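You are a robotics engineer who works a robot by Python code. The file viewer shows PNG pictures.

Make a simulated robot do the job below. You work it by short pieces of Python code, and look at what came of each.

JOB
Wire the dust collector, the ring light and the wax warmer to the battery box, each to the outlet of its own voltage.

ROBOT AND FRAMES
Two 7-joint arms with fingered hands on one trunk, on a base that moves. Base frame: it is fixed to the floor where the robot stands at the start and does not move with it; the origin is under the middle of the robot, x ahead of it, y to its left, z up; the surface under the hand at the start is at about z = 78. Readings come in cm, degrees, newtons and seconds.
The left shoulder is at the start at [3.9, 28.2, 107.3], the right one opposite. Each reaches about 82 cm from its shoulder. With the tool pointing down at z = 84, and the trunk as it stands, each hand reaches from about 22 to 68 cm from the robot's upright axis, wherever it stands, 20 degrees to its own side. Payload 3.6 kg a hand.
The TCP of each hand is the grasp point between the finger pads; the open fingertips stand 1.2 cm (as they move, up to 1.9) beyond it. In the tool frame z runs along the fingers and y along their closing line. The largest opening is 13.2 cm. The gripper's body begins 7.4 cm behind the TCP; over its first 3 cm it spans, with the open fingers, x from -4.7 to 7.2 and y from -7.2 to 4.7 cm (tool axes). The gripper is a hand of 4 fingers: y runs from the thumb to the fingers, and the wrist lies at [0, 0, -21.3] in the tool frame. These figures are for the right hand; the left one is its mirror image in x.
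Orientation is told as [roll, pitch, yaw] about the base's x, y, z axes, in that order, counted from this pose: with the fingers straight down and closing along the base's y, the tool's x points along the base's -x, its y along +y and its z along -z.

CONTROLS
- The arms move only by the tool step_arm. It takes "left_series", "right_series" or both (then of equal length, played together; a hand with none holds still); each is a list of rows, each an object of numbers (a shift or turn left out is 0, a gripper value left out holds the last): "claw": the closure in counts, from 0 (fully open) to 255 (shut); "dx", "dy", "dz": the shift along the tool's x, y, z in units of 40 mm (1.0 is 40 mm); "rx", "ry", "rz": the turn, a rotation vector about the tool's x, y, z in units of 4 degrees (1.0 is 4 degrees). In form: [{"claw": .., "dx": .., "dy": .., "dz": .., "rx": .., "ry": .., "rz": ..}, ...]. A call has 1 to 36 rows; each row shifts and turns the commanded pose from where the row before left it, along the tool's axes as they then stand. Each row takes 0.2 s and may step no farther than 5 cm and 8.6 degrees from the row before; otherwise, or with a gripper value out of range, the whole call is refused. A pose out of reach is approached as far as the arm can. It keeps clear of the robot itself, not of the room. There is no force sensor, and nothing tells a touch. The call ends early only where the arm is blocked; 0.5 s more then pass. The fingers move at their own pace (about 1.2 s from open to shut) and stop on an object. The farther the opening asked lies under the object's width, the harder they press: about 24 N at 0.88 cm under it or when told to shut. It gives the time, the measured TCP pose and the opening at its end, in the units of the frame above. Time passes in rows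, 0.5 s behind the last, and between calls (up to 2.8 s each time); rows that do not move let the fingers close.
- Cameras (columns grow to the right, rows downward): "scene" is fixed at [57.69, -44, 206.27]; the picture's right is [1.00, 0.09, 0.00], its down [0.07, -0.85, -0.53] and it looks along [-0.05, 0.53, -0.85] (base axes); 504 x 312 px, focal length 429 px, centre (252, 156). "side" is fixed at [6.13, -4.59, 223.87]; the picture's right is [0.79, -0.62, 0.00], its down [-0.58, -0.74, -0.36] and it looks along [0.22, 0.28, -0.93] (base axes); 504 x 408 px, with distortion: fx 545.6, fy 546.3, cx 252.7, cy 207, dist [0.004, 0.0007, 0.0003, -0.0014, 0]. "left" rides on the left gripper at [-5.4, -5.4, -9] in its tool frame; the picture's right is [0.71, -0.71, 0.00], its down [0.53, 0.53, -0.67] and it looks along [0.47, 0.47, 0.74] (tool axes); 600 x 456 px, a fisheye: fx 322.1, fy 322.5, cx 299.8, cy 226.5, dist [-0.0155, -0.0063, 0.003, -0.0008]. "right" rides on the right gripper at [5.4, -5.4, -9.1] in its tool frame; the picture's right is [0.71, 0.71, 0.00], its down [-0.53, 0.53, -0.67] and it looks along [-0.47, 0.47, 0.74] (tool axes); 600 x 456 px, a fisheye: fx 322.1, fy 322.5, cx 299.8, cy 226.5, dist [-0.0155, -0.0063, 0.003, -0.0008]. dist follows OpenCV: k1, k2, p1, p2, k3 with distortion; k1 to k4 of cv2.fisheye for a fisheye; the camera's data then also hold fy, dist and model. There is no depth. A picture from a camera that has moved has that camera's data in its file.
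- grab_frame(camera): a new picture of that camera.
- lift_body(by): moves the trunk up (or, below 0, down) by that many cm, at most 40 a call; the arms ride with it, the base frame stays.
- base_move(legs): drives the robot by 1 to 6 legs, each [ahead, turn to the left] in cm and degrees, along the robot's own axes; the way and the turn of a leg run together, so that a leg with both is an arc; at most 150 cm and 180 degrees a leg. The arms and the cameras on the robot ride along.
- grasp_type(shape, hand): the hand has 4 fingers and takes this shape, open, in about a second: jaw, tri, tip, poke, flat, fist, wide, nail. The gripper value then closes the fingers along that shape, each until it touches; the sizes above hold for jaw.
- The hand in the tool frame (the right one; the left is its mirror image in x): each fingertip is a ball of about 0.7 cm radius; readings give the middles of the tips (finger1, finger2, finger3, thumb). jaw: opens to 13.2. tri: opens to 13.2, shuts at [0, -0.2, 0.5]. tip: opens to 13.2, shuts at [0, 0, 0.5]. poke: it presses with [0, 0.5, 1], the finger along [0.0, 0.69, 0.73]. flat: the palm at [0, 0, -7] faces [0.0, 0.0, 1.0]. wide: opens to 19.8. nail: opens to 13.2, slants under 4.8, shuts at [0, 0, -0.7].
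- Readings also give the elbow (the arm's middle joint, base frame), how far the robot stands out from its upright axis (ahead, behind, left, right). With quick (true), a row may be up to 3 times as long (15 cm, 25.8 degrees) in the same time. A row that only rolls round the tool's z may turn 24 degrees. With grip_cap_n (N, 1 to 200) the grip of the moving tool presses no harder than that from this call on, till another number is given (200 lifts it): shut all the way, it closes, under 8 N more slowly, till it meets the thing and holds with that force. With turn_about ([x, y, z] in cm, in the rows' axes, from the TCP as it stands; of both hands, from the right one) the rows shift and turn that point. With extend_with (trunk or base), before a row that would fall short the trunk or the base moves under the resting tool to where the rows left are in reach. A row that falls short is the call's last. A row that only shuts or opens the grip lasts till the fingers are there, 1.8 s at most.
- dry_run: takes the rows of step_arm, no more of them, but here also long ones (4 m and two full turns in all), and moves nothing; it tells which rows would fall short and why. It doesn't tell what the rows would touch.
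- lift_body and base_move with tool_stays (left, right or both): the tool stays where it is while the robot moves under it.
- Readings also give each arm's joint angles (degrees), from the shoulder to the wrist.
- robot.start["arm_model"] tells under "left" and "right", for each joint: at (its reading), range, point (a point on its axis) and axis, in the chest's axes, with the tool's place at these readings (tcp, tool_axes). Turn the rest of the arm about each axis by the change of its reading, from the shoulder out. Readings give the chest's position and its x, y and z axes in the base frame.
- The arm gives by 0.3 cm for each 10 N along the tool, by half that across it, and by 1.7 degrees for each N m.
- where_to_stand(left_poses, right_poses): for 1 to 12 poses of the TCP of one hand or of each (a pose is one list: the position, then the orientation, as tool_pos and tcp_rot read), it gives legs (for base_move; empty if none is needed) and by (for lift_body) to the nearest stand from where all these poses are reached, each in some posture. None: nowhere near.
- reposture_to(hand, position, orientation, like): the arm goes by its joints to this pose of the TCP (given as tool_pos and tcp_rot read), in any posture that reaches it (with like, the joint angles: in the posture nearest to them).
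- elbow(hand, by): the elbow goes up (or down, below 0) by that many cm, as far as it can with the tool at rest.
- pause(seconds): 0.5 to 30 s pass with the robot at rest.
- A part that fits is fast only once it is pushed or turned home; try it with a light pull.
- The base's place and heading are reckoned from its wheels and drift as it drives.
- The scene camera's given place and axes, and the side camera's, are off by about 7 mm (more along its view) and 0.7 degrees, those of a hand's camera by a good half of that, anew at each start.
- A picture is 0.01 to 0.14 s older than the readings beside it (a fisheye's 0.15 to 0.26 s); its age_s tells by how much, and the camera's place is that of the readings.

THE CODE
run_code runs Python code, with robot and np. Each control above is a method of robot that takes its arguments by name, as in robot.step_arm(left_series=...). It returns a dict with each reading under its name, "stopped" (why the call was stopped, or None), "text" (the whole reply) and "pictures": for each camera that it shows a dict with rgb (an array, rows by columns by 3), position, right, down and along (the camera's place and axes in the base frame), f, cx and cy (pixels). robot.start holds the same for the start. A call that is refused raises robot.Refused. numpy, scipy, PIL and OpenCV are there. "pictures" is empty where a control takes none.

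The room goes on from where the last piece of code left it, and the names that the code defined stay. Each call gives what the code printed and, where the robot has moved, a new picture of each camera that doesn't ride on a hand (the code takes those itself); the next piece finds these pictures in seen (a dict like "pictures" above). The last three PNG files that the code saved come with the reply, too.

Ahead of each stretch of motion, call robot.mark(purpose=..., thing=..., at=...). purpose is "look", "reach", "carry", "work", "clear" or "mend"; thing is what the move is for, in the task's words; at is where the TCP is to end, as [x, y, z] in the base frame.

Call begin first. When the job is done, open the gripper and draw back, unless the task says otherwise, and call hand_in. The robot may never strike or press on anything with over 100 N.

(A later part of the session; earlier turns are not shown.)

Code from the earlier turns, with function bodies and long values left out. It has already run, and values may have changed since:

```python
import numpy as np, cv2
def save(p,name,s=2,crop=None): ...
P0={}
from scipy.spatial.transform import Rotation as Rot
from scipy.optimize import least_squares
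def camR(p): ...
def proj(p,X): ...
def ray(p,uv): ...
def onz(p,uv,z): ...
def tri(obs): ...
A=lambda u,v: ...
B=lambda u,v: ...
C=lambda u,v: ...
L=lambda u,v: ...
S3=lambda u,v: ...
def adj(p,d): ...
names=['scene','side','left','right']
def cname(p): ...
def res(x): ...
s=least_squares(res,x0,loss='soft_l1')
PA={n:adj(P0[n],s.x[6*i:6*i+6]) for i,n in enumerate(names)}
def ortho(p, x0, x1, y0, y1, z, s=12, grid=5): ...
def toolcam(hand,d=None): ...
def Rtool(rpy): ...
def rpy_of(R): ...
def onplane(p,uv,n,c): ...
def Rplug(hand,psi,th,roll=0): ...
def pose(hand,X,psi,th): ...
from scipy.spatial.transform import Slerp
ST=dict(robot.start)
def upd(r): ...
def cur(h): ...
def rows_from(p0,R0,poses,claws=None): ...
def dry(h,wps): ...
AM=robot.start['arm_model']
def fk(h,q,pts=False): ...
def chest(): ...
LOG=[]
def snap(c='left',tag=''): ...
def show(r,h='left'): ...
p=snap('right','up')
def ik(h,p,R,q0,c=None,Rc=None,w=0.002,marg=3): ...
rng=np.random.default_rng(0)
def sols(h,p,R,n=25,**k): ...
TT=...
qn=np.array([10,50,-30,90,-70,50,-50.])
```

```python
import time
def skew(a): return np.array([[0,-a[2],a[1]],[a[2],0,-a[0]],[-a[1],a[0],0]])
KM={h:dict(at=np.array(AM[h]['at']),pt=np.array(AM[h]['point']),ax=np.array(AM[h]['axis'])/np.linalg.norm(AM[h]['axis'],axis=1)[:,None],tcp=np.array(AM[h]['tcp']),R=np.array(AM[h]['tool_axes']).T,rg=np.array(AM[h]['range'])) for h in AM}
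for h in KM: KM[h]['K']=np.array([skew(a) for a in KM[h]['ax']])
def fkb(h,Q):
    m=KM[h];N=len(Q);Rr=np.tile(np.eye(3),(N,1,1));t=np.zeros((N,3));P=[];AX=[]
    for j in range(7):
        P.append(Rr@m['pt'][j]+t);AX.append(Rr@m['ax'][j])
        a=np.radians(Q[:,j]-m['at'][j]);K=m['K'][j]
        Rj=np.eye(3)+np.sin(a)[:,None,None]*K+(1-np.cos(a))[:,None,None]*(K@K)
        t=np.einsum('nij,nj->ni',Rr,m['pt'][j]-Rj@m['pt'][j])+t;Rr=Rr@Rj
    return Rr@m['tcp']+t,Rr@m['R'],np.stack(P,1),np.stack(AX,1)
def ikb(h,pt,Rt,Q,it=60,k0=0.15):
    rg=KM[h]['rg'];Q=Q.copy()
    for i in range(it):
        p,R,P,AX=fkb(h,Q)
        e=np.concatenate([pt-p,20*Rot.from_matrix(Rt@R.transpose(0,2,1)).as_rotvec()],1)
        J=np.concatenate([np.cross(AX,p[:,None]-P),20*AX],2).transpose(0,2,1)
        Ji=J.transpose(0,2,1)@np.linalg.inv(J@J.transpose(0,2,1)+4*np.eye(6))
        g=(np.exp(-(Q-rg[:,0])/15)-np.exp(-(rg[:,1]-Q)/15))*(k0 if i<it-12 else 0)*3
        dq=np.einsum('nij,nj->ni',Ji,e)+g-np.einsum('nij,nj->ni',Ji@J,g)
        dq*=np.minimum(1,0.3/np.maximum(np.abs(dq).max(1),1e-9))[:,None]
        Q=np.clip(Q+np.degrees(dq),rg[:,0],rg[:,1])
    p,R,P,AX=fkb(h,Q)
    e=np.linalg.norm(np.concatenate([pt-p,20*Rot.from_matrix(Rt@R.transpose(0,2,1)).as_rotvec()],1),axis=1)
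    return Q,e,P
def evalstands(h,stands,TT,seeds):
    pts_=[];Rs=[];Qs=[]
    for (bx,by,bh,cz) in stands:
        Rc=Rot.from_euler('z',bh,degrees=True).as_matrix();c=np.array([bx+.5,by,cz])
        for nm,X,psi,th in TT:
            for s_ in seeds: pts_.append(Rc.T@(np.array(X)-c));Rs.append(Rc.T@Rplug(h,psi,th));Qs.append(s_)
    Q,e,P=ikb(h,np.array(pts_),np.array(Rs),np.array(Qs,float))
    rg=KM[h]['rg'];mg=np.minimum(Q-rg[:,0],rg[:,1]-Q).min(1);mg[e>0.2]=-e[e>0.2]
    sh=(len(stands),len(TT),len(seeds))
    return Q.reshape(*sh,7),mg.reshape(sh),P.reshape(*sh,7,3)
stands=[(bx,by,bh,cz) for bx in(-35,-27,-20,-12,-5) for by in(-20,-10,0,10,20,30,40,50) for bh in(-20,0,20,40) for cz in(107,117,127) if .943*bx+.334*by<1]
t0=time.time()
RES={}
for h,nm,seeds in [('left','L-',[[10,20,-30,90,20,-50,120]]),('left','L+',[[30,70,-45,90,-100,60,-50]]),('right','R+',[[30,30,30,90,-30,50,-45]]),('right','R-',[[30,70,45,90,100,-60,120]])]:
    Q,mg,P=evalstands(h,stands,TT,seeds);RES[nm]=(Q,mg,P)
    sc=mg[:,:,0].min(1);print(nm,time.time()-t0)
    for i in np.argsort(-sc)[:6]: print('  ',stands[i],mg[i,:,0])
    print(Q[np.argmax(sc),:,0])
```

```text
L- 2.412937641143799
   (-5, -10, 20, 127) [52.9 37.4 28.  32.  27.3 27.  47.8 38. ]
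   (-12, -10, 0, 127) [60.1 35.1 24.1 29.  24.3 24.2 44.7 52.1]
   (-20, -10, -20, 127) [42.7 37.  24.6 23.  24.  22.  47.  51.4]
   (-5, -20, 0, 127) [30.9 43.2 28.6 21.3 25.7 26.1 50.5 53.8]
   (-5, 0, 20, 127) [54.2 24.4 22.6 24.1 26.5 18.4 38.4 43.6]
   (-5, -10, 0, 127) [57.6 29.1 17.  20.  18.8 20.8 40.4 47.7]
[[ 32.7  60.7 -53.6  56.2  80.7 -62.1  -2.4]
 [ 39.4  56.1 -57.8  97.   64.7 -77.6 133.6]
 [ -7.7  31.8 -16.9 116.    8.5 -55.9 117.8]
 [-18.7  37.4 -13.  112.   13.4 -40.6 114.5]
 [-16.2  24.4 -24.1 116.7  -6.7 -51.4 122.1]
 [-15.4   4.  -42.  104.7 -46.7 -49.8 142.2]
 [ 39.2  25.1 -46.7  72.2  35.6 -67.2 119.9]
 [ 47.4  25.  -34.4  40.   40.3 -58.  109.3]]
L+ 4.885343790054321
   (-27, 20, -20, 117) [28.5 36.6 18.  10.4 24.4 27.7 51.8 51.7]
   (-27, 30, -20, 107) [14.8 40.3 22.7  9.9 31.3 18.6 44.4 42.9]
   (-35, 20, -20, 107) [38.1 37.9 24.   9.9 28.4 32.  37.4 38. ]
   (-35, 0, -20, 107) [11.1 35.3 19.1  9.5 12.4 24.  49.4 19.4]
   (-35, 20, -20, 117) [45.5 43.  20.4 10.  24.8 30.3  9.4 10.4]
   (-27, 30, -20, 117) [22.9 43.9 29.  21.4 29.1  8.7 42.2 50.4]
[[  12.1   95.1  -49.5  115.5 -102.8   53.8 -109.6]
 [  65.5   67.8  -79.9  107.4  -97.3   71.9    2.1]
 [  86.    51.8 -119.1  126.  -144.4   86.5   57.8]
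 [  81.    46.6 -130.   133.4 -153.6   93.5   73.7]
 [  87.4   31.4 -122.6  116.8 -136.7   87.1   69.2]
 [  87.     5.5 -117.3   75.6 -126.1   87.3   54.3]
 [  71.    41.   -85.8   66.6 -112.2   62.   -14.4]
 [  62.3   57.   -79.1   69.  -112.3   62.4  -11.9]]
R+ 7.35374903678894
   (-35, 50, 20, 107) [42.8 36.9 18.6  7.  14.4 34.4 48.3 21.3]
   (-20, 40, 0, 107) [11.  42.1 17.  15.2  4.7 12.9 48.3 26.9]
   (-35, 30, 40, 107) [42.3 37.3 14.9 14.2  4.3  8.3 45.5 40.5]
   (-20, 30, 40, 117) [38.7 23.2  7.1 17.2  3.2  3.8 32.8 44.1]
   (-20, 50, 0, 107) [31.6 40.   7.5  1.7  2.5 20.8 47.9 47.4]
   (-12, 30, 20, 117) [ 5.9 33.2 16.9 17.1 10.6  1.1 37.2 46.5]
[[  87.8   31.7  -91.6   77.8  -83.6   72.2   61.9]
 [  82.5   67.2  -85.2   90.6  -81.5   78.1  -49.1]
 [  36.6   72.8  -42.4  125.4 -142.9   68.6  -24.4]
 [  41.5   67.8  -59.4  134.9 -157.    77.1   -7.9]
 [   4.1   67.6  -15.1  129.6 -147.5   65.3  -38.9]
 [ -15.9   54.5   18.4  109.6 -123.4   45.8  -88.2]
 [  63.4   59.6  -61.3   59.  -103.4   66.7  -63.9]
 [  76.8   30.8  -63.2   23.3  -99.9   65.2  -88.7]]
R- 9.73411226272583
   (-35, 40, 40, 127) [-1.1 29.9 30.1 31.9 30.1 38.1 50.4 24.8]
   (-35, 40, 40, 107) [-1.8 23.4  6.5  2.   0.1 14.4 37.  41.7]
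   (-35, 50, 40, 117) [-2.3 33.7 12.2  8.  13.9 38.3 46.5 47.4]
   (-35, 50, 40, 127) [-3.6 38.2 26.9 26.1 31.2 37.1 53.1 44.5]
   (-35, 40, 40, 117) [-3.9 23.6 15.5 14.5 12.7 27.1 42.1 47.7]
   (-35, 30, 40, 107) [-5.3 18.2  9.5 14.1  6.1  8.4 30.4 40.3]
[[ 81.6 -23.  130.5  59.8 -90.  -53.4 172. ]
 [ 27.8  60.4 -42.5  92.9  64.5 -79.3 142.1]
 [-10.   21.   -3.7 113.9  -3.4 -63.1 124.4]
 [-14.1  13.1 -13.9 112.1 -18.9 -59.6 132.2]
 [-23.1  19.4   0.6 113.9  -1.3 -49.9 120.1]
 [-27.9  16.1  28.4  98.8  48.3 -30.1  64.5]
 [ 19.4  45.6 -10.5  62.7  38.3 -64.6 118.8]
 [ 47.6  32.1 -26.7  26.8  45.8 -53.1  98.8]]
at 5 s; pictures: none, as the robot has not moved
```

```python
def arc(D,H,x=-0.3,y=0.2,h=0.1):
    a=np.radians(H);m=np.radians(h)+a/2;L=D*(np.sin(a/2)/(a/2) if abs(a)>1e-6 else 1)
    return (round(x+L*np.cos(m),1),round(y+L*np.sin(m),1),h+H)
stands=[arc(-D,H)+(cz,) for D in(0,4,8) for H in(15,20,25,30,35) for cz in(127,)]
Q,mg,P=evalstands('left',stands,TT,[[10,20,-30,90,20,-50,120]])
for s_,m in zip(stands,mg): print(s_,m[:,0])
# heights of tall things
pr=LOG[-1];ps=snap('side');pc=snap('scene')
save(ps,'a.png',3);save(pc,'b.png',3)
```

```text
(np.float64(-0.3), np.float64(0.2), 15.1, 127) [49.5 21.9 14.  18.7 20.  15.5 34.4 39.3]
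(np.float64(-0.3), np.float64(0.2), 20.1, 127) [53.6 22.8 16.7 20.3 21.7 18.2 37.  41.9]
(np.float64(-0.3), np.float64(0.2), 25.1, 127) [54.2 24.1 19.6 22.3 23.7 20.8 38.  43.6]
(np.float64(-0.3), np.float64(0.2), 30.1, 127) [52.5 26.  22.8 24.6 25.9 20.8 34.3 38.9]
(np.float64(-0.3), np.float64(0.2), 35.1, 127) [51.2 28.4 26.2 27.4 28.4 20.5 30.  32.6]
(np.float64(-4.3), np.float64(-0.3), 15.1, 127) [56.1 23.1 18.7 21.5 23.3 17.5 38.5 43.4]
(np.float64(-4.2), np.float64(-0.5), 20.1, 127) [54.6 24.7 21.7 23.6 25.5 19.4 39.4 44.7]
(np.float64(-4.2), np.float64(-0.7), 25.1, 127) [52.7 26.8 25.2 26.3 28.  19.1 35.7 39.5]
(np.float64(-4.1), np.float64(-0.8), 30.1, 127) [51.3 29.5 28.8 29.2 30.6 18.7 31.2 31.7]
(np.float64(-4.1), np.float64(-1.0), 35.1, 127) [50.3 32.9 32.8 32.6 33.6 18.2 25.4 -0.8]
(np.float64(-8.2), np.float64(-0.9), 15.1, 127) [55.  25.3 24.  25.2 27.5 18.1 40.7 45.7]
(np.float64(-8.1), np.float64(-1.2), 20.1, 127) [52.9 27.6 27.6 27.9 30.1 17.8 36.9 38.5]
(np.float64(-8.0), np.float64(-1.5), 25.1, 127) [51.3 30.6 31.4 31.  33.  17.3 32.   9.3]
(np.float64(-7.9), np.float64(-1.9), 30.1, 127) [50.2 34.3 35.6 34.6 36.2 16.9 25.6 -2.3]
(np.float64(-7.8), np.float64(-2.2), 35.1, 127) [43.3 37.1 39.9 38.4 37.2 16.2 15.1 -4.2]
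at 5 s; pictures: a.png, b.png
```

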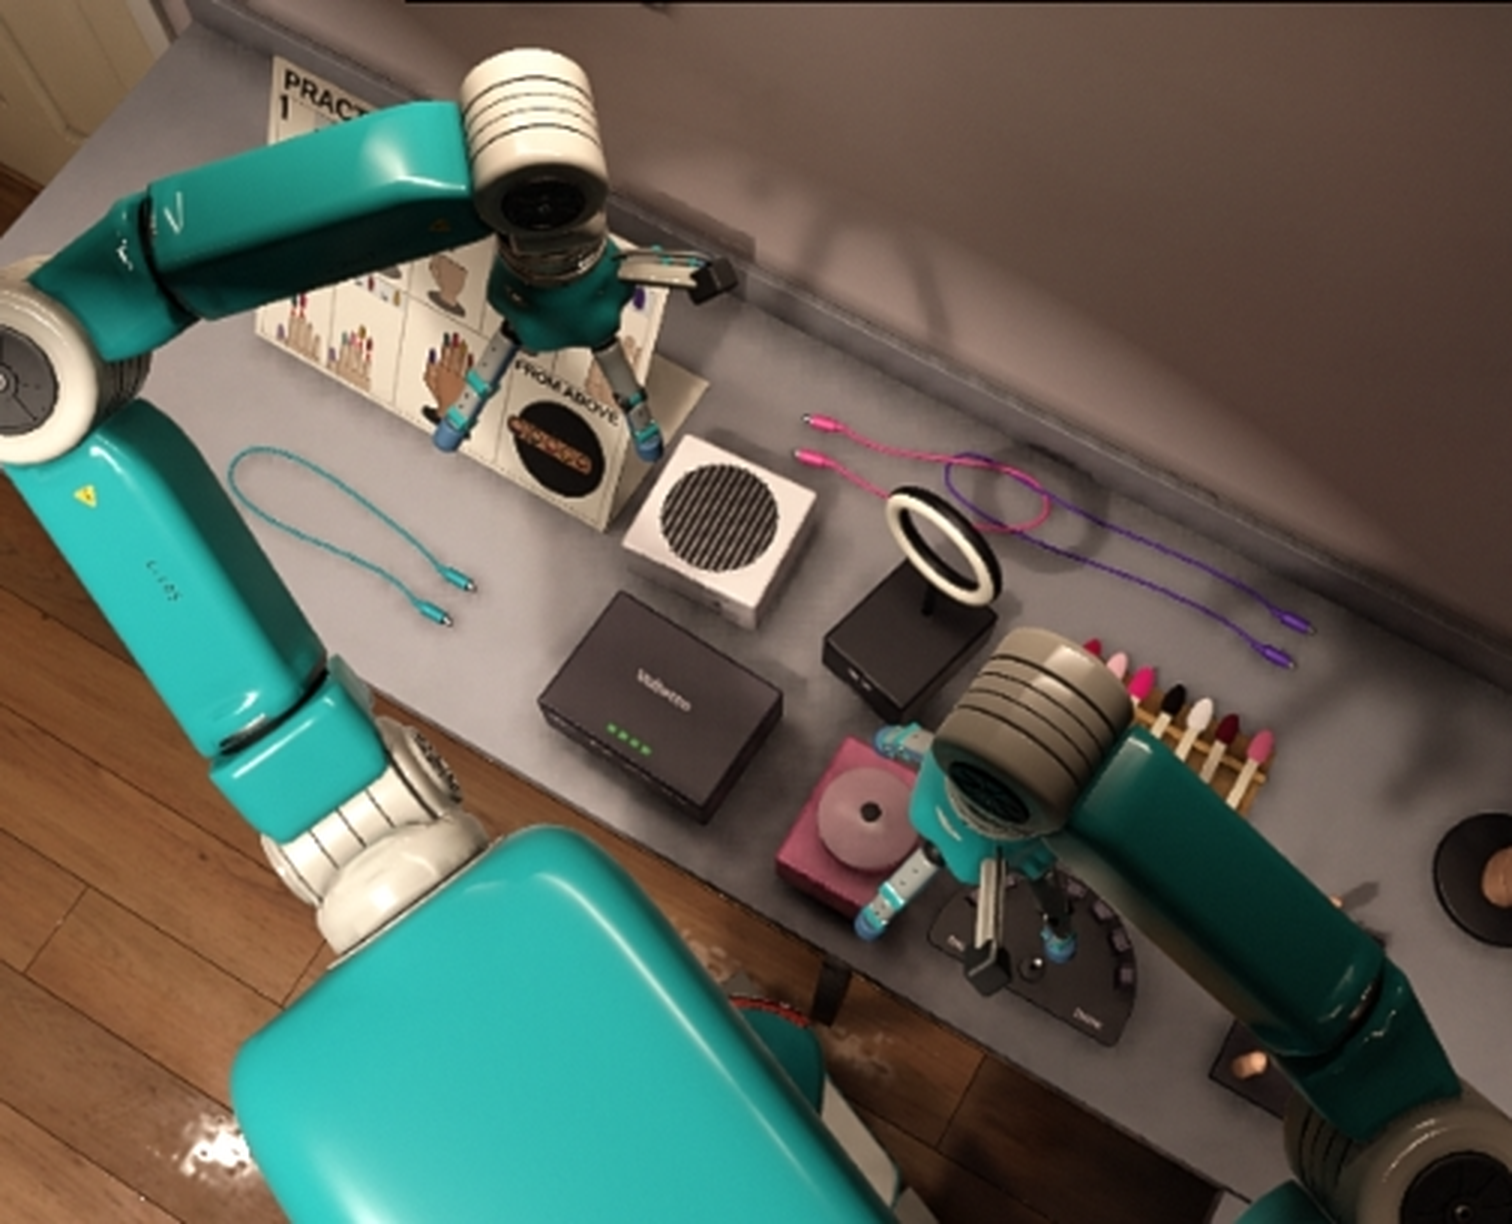

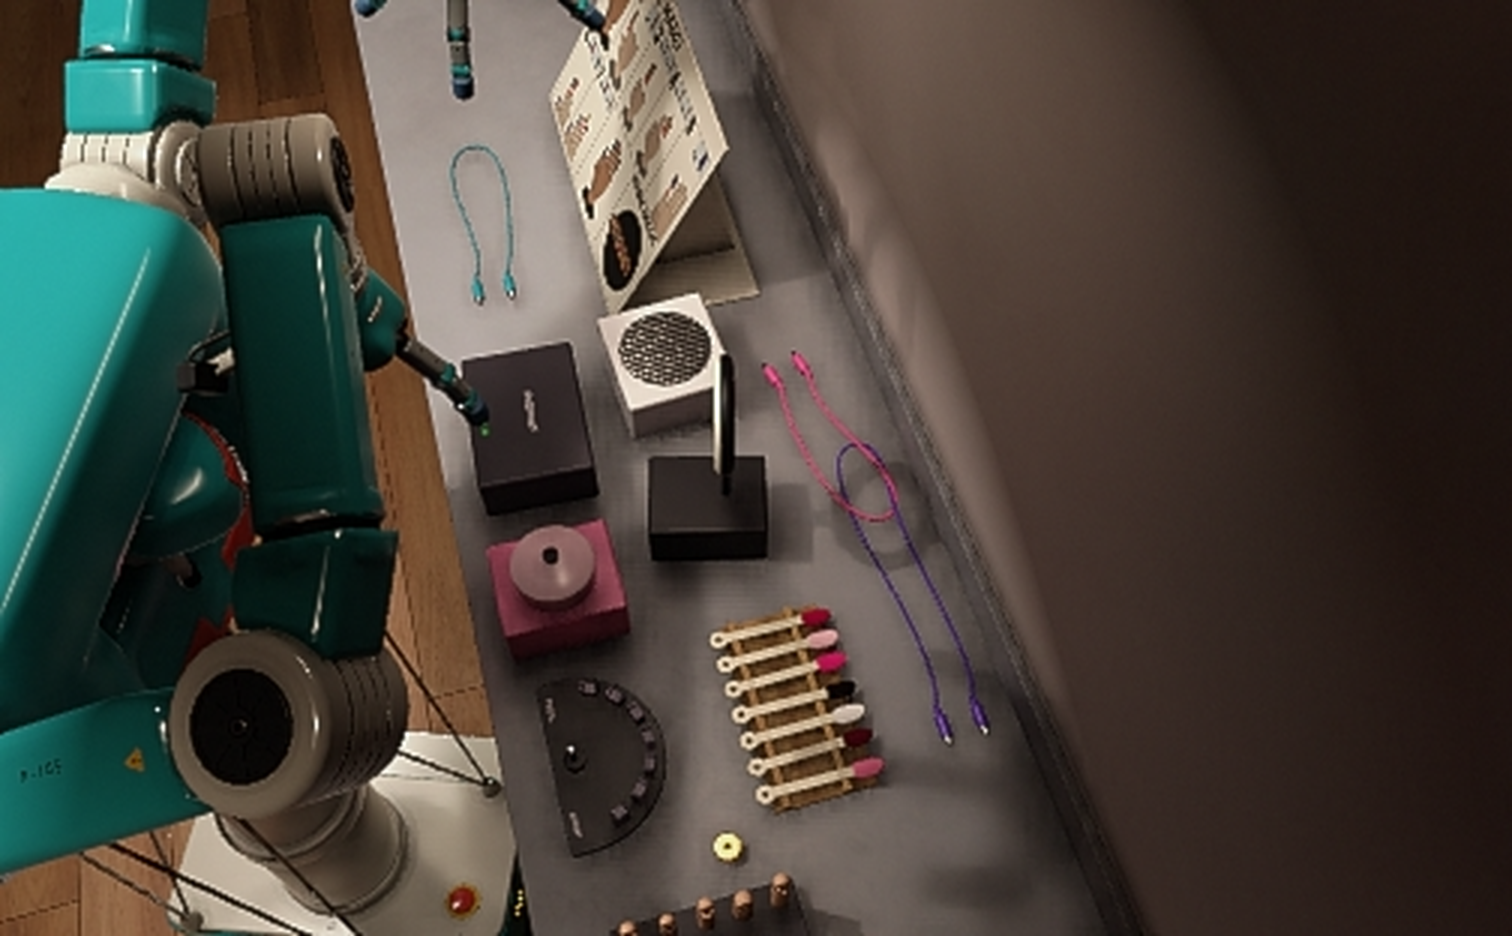

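```python
DC={n:s.x[6*i:6*i+6] for i,n in enumerate(names)}
np.set_printoptions(precision=2,suppress=True,linewidth=200)
aps=adj(ps,DC['side']);apc=adj(pc,DC['scene'])
u3=lambda u,v:np.array([u/3-.5,v/3-.5]);u2=lambda u,v:np.array([u/2-.5,v/2-.5])
print('leg',tri([(aps,u3(822,1022)),(PA['right'],u2(618,52))]))
print('leg on floor',onz(aps,u3(822,1022),0),onz(aps,u3(838,965),0))
print('stand top R',tri([(aps,u3(675,266)),(apc,u3(728,146)),(PA['left'],u2(17,290))]))
print('ring top',tri([(aps,u3(950,520)),(apc,u3(722,357))]))
print('pole foot',onz(apc,u3(726,490),84.7))
print('stay foot',onz(apc,u3(492,787),22),onz(apc,u3(190,920),22))
for uv in [(760,70),(1050,720),(1140,930)]: print('wall foot',onz(apc,u3(*uv),78.3),onz(apc,u3(uv[0]-20,uv[1]),78.3))
save(ps,'a.png',8,(220,290,340,408));save(P0['right'],'b.png',5,(240,0,480,120));save(P0['left'],'c.png',5,(400,0,600,160))
```

```text
leg (array([ 30.5 ,  11.8 , -15.31]), [[0.2, 0.6], [0.2, 0.6]])
leg on floor [29.04 10.97  0.  ] [35.5  15.44  0.  ]
stand top R (array([ 48.06,  59.77, 104.31]), [[-0.6, 0.1], [0.1, 0.4], [-1.5, 0.0]])
ring top (array([ 49.94,  26.83, 109.06]), [[0.5, -3.8], [-2.2, 2.3]])
pole foot [50.7 27.6 84.7]
stay foot [17.56 11.43 22.  ] [-20.25 -10.53  22.  ]
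wall foot [ 48.62 102.08  78.3 ] [ 45.74 101.8   78.3 ]
wall foot [86.74  6.49 78.3 ] [84.64  6.31 78.3 ]
wall foot [ 94.58 -14.1   78.3 ] [ 92.65 -14.27  78.3 ]
at 5 s; pictures: a.png, b.png, c.png
```

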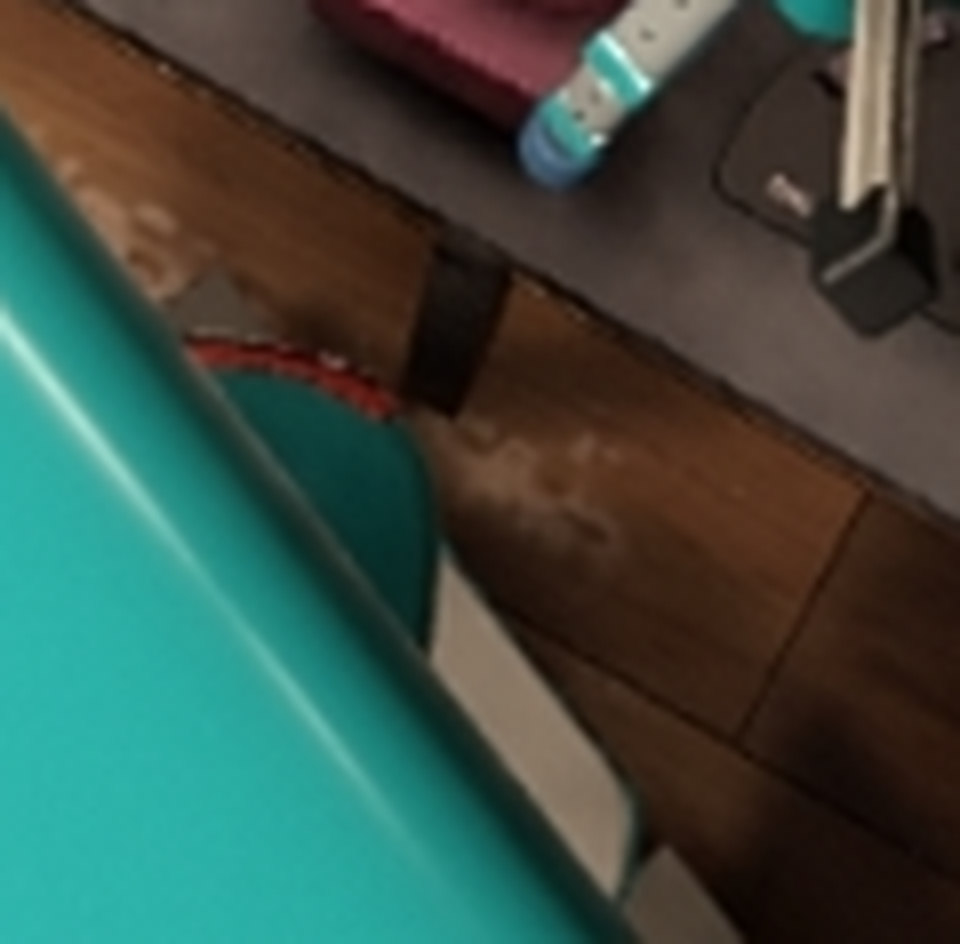

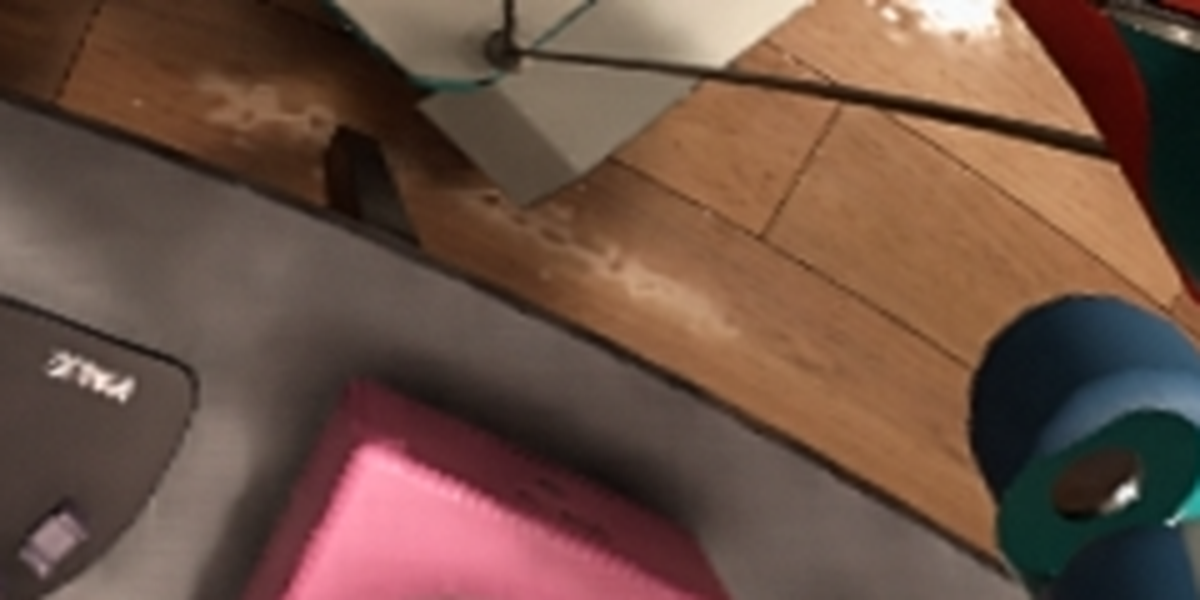

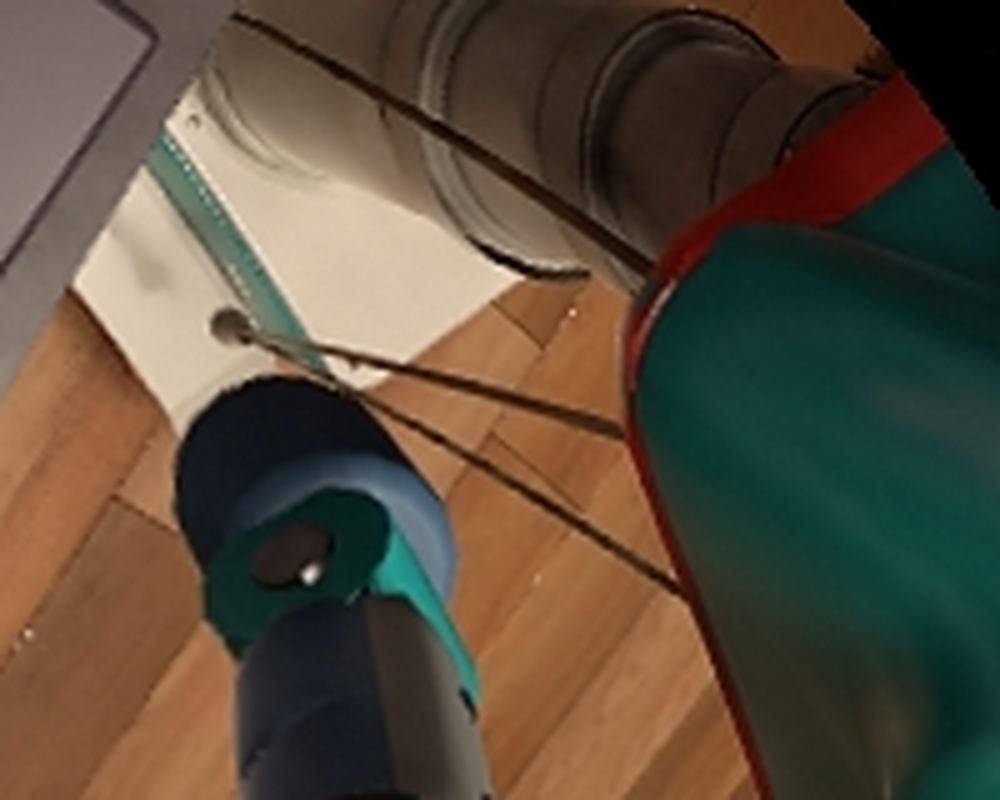

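```python
robot.mark(purpose="reach",thing="teal lead's first plug",at=[16.2,57.9,79.5])
show(robot.base_move(legs=[[-4,22]]));print(ST['robot x, y, heading'])
p=snap('left','turned');save(p,'left.png',2)
p=snap('right','turned');save(p,'right.png',2)
X=[16.0,58.0,93];Rg=Rplug('left',-70,0)
q0=np.array(ST['left_joint angles'])
c,Rc=chest()
for seed in [[10,60,-30,90,60,-60,10],[-10,70,-10,90,70,-60,10]]:
    q1,e,P=ik('left',X,Rg,np.array(seed,float));print(q1,e,P[3])
    for t in np.linspace(0,1,9):
        pp,R,PP=fk('left',q0+(q1-q0)*t,True);print('   ',c+Rc@pp,c+Rc@PP[5],c+Rc@PP[3])
```

```text
stopped: None | t 6.8 left [7.28, 47.81, 133.52] [0.1, 0.0, 22.5] w 13.17 q [9.4, 126.4, 18.1, 106.4, -46.3, 102.1, -62.8] elbow [-20.42, 48.14, 147.03] chest [-3.34, -1.9, 127.24]
[-3.82, -1.96, 22.4]
[ 22.88  68.22 -28.58  94.98  70.6  -86.29  18.99] 0.00045068493052289693 [-12.62  54.74 117.14]
    [  7.3   47.87 133.64] [  7.31  47.86 154.93] [-20.51  48.06 146.94]
    [ 15.16  44.34 133.78] [  6.85  52.65 151.54] [-20.88  50.44 143.54]
    [ 22.02  44.85 138.17] [  6.83  56.67 147.27] [-20.85  52.44 139.89]
    [ 26.85  51.34 141.91] [  7.29  59.76 142.29] [-20.39  54.02 136.06]
    [ 29.3   61.64 140.03] [  8.25  61.77 136.82] [-19.54  55.15 132.14]
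    [ 29.43  70.62 130.61] [  9.7   62.63 131.06] [-18.29  55.8  128.2 ]
    [ 27.22  73.41 116.09] [ 11.54  62.28 125.25] [-16.69  55.95 124.34]
    [ 22.63  68.33 101.83] [ 13.69  60.73 119.59] [-14.79  55.6  120.63]
    [16. 58. 93.] [ 16.    58.   114.29] [-12.62  54.74 117.14]
[ 20.52  64.72 -22.92  94.83  67.16 -90.18  17.48] 0.0008320358988687967 [-12.66  54.04 115.35]
    [  7.3   47.87 133.64] [  7.31  47.86 154.93] [-20.51  48.06 146.94]
    [ 15.4   44.38 133.93] [  6.81  52.66 151.57] [-20.87  50.56 143.36]
    [ 22.27  45.   138.6 ] [  6.75  56.69 147.31] [-20.82  52.62 139.49]
    [ 26.91  51.76 142.58] [  7.19  59.79 142.33] [-20.37  54.21 135.43]
    [ 29.06  62.35 140.75] [  8.13  61.83 136.85] [-19.51  55.28 131.26]
    [ 28.95  71.5  131.15] [  9.57  62.7  131.07] [-18.27  55.8  127.08]
    [ 26.72  74.19 116.33] [ 11.42  62.35 125.24] [-16.68  55.78 122.98]
    [ 22.32  68.76 101.86] [ 13.61  60.78 119.58] [-14.79  55.19 119.04]
    [16. 58. 93.] [ 16.    58.   114.29] [-12.66  54.04 115.35]
at 7 s; pictures: scene, side, left.png, right.png
```

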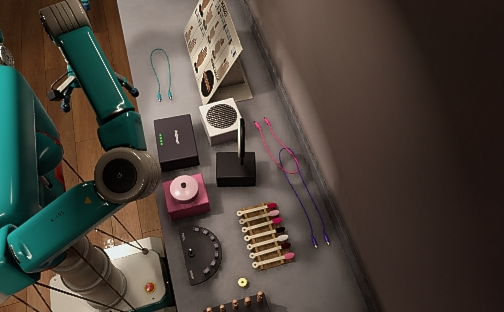

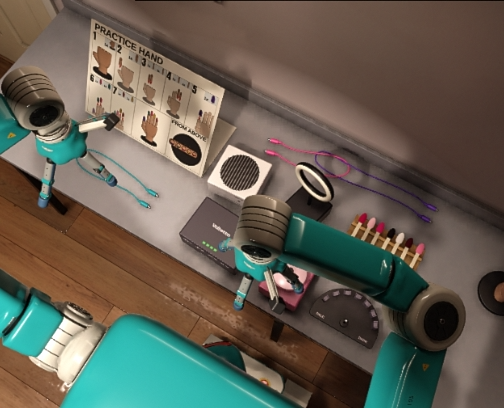

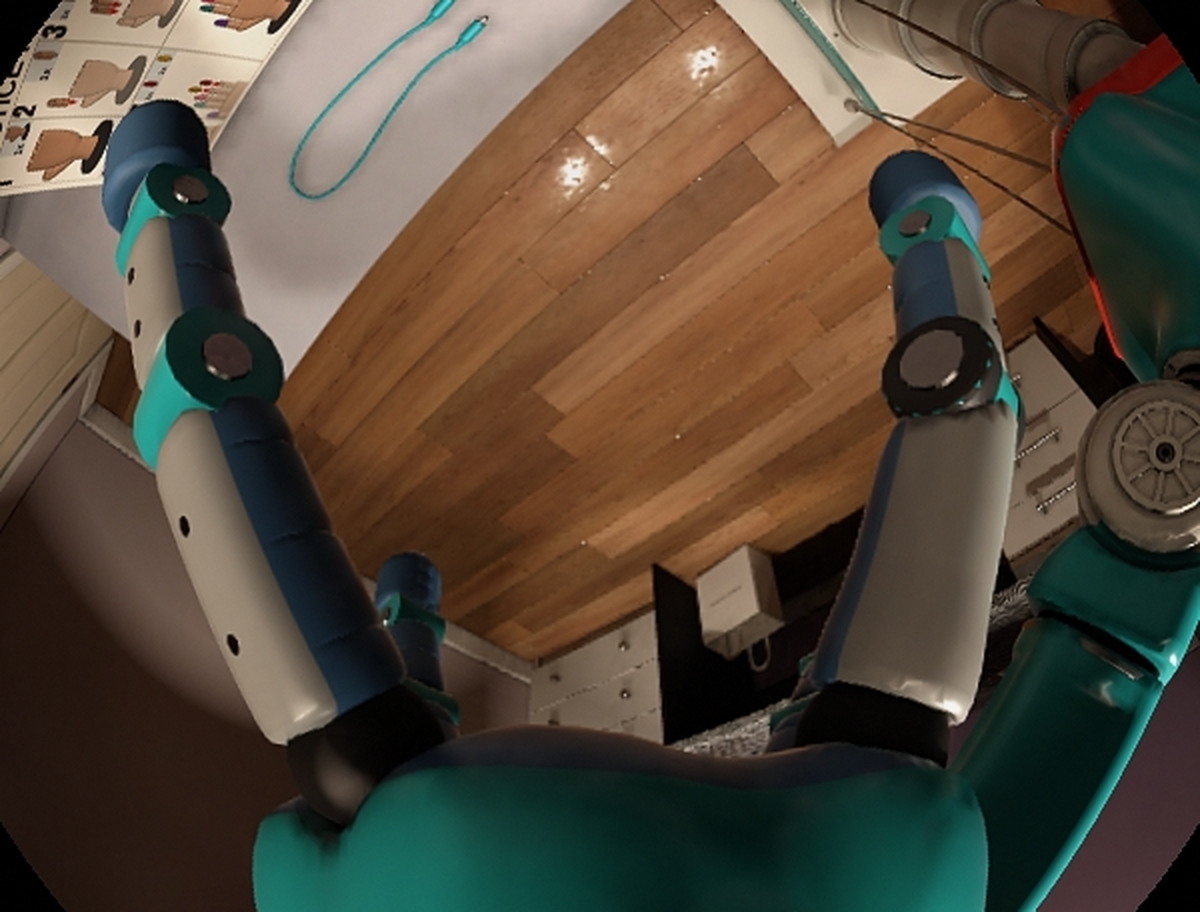

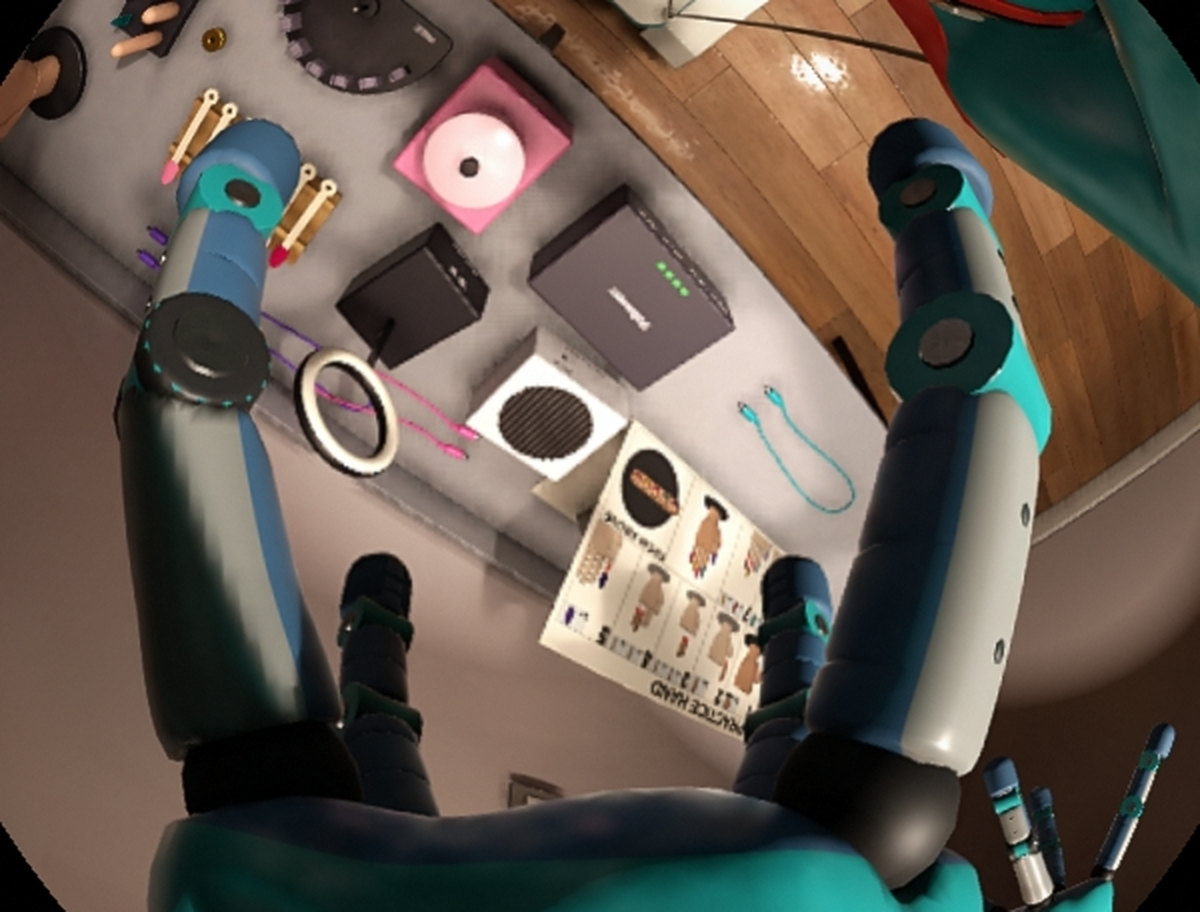

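```python
robot.mark(purpose="reach",thing="teal lead's first plug",at=[16.0,58.0,96])
try:
    show(robot.reposture_to(hand='left',position=[16.0,58.0,96.0],orientation=[0,0,-70],like=[22,68,-28,98,70,-86,19]))
    p=snap('left','hover teal');save(p,'left.png',2)
except robot.Refused as e: print(e)
```

```text
stopped: None | t 11.7 left [16.07, 58.08, 95.86] [-0.2, 0.0, -69.8] w 13.17 q [24.5, 70.8, -27.6, 96.9, 73.6, -88.8, 20.1] elbow [-12.69, 55.29, 118.61] chest [-3.31, -2.0, 127.32]
at 12 s; pictures: scene, side, left.png
```

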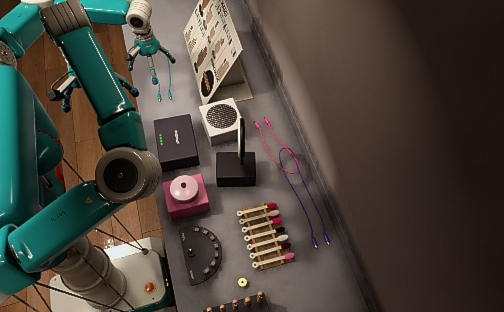

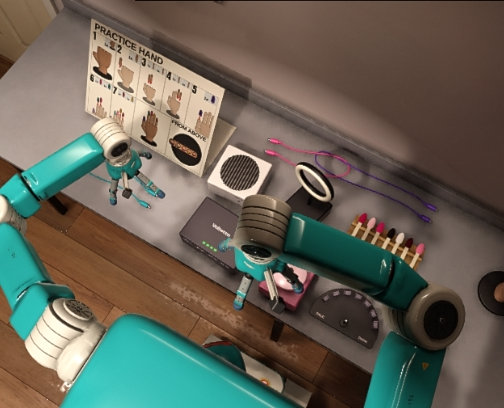

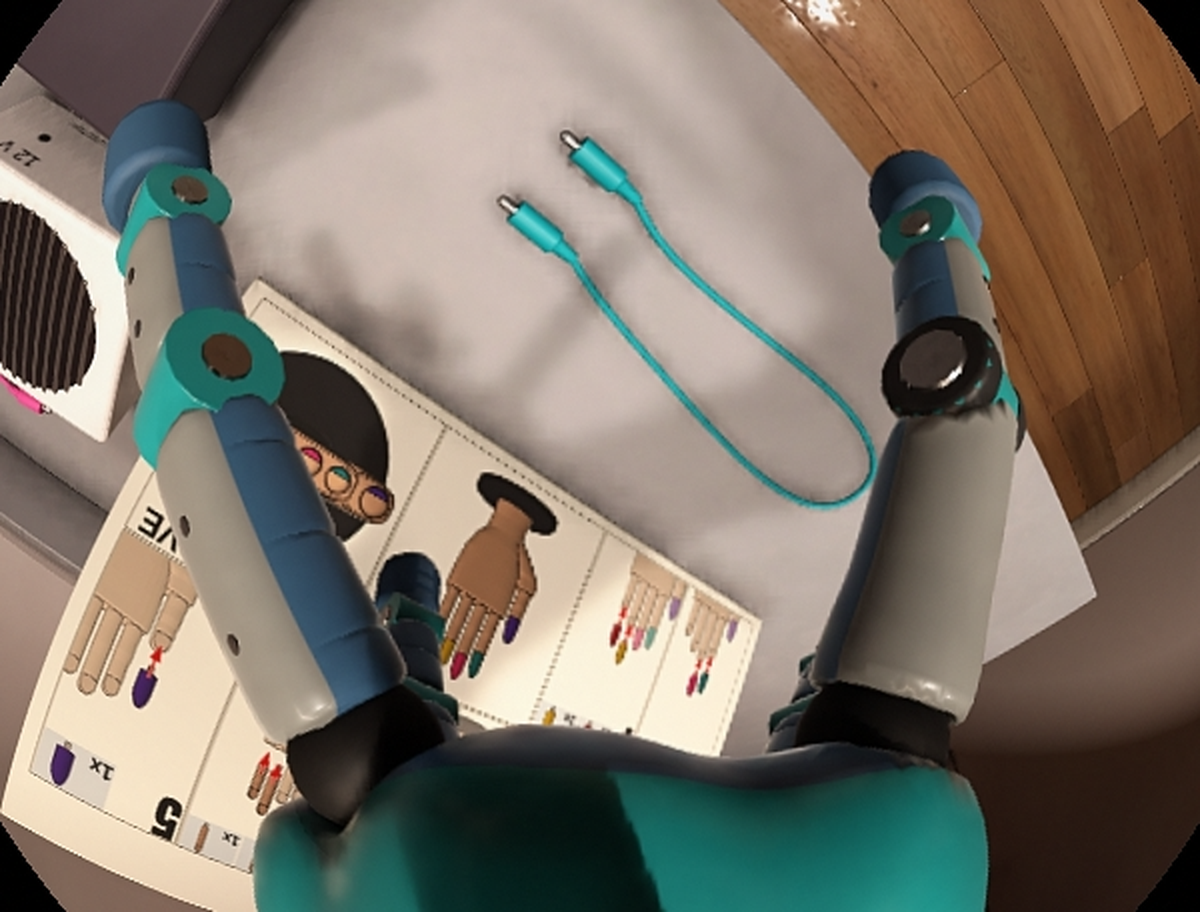

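```python
ph=LOG[-1]
a=adj(ph,DC['left'])
for nm,uv in [('tip',(563,133)),('bodyfront',(579,150)),('bodyrear',(618,184)),('relief end',(638,201)),('tipB',(501,198)),('relB',(574,260))]: print(nm,onz(a,u2(*uv),78.9),onz(ph,u2(*uv),78.9))
CMD={'left':(np.array([16.0,58.0,96.0]),Rplug('left',-70,0)),'right':cur('right')}
CLAW={'left':0,'right':0}
from scipy.interpolate import PchipInterpolator
def plan(h,wps,v=4.0,w=7.0,nmin=2,ease=True):
    p0,R0=CMD[h];P=[p0]+[np.array(a,float) for a,_ in wps];Rs=[R0]+[b for _,b in wps]
    seg=[max(np.linalg.norm(P[i+1]-P[i])/v,np.degrees(Rot.from_matrix(Rs[i].T@Rs[i+1]).magnitude())/w,1e-3) for i in range(len(wps))]
    t=np.concatenate([[0],np.cumsum(seg)]);fp=PchipInterpolator(t,np.array(P)) if len(wps)>1 else (lambda x:P[0]+(P[1]-P[0])*(np.array(x)[:,None]/t[-1]))
    sl=Slerp(t,Rot.from_matrix(np.array(Rs)))
    n=max(nmin,int(np.ceil(t[-1]+(1 if ease else 0))))
    while True:
        sp=np.ones(n)
        if ease and n>=3: sp[0]=.55;sp[-1]=.45
        tt=np.minimum(np.cumsum(sp)/sp.sum()*t[-1],t[-1])
        pp=fp(tt);RR=sl(tt).as_matrix();poses=list(zip(pp,RR))
        rows=rows_from(p0,R0,poses)
        if all(np.linalg.norm([r['dx'],r['dy'],r['dz']])*4<=min(4.9,v*1.3) and np.linalg.norm([r['rx'],r['ry'],r['rz']])*4<=8.5 for r in rows): return poses,rows
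        n+=1
def go(h,wps,claw=None,v=4.0,w=7.0,nmin=2,test=False,ease=True,clawspan=(0,1),quiet=False,**kw):
    poses,rows=plan(h,wps,v,w,nmin,ease)
    if claw is not None:
        n=len(rows)
        for i,r in enumerate(rows):
            f=np.clip(((i+1)/n-clawspan[0])/max(clawspan[1]-clawspan[0],1e-6),0,1);r['claw']=float(CLAW[h]+(claw-CLAW[h])*f)
    if test:
        print(len(rows),robot.dry_run(**{h+'_series':rows[:36]})['text']);return
    assert len(rows)<=36,len(rows)
    r=robot.step_arm(**{h+'_series':rows},**kw);upd(r)
    if claw is not None: CLAW[h]=claw
    CMD[h]=poses[-1]
    if not quiet: show(r,h)
    m=cur(h);print('  lag',m[0]-CMD[h][0],Rot.from_matrix(m[1]@CMD[h][1].T).as_rotvec(degrees=True))
    return r
def grip(h,claw,n=1,**kw):
    r=robot.step_arm(**{h+'_series':[{'claw':float(claw)}]*n},**kw);CLAW[h]=claw;show(r,h);print(ST[h+'_fingertips']);return r
def cl(wd): return float(np.clip(255*(1-wd/13.2),0,255))
```

```text
tip [16.53 55.78 78.9 ] [16.62 56.04 78.9 ]
bodyfront [16.27 56.74 78.9 ] [16.36 56.98 78.9 ]
bodyrear [15.44 58.82 78.9 ] [15.55 59.   78.9 ]
relief end [14.99 59.88 78.9 ] [15.11 60.04 78.9 ]
tipB [20.19 57.22 78.9 ] [20.2  57.44 78.9 ]
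relB [18.7  61.29 78.9 ] [18.74 61.42 78.9 ]
at 12 s; pictures: none, as the robot has not moved
```

```python
robot.mark(purpose="reach",thing="teal lead's first plug",at=[15.8,58.1,79.6])
go('left',[([15.8,58.1,83.5],Rplug('left',-69.5,0))],claw=cl(3.0),v=2.8,nmin=6,clawspan=(0,.7))
p=snap('left','above teal');save(p,'left.png',2);print(ST['left_fingertips'])
```

```text
stopped: None | t 14.1 left [15.83, 58.0, 83.75] [-0.3, -0.1, -69.4] w 2.8 q [20.9, 60.1, -34.1, 84.1, 63.8, -77.0, 15.1] elbow [-11.35, 52.71, 112.76] chest [-3.32, -2.0, 127.32]
["left joints allow a turn about the tool's z of: [190.0, -240.0]"]
  lag [ 0.03 -0.1   0.25] [-0.2   0.25  0.1 ]
[[-9.32, -0.03, -0.66], [0.0, 1.32, 0.2], [9.38, 0.0, -0.72], [-0.05, -1.76, 0.24]]
at 14 s; pictures: scene, side, left.png
```

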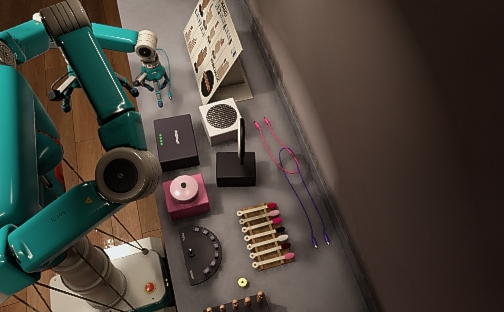

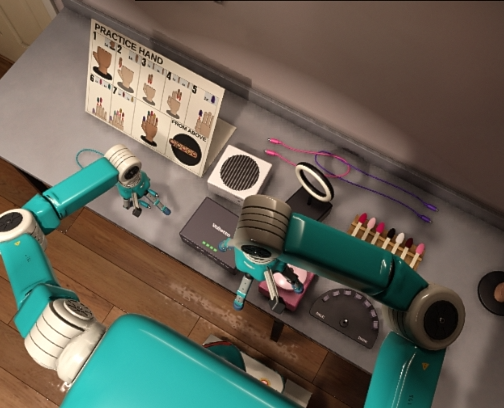

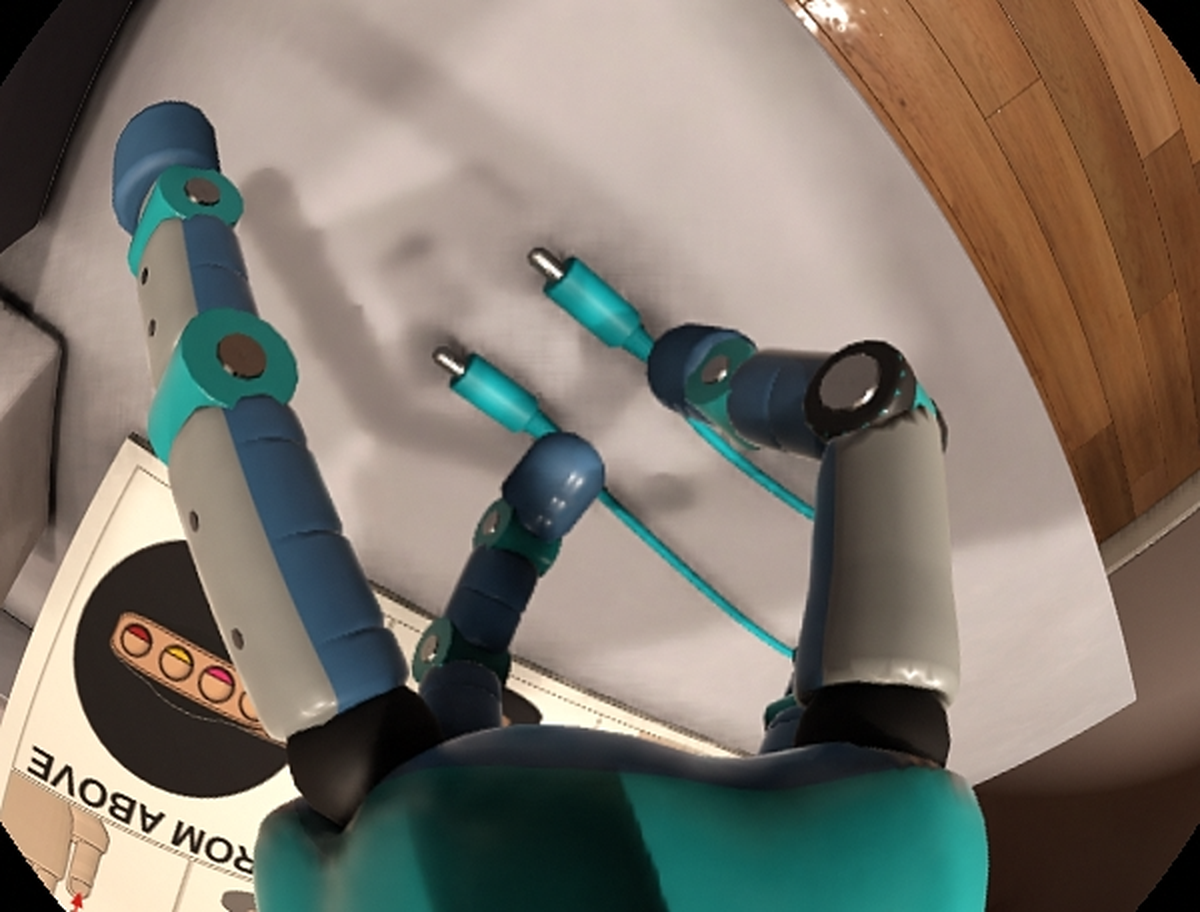

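```python
print(ST['left_grip_width'],ST['left_tool_pos'])
p=snap('left','above teal');print(ST['clock'],ST['left_grip_width'],ST['left_fingertips'],ST['left_tool_pos'],ST['left_tcp_rot'],p['position'])
save(p,'a.png',7,(200,100,400,290));save(ph,'b.png',10,(235,50,335,145))
```

```text
2.8 [15.83, 58.0, 83.75]
14.1 2.8 [[-9.32, -0.03, -0.66], [0.0, 1.32, 0.2], [9.38, 0.0, -0.72], [-0.05, -1.76, 0.24]] [15.83, 58.0, 83.75] [-0.3, -0.1, -69.4] [12.61 51.14 92.85]
at 14 s; pictures: a.png, b.png
```

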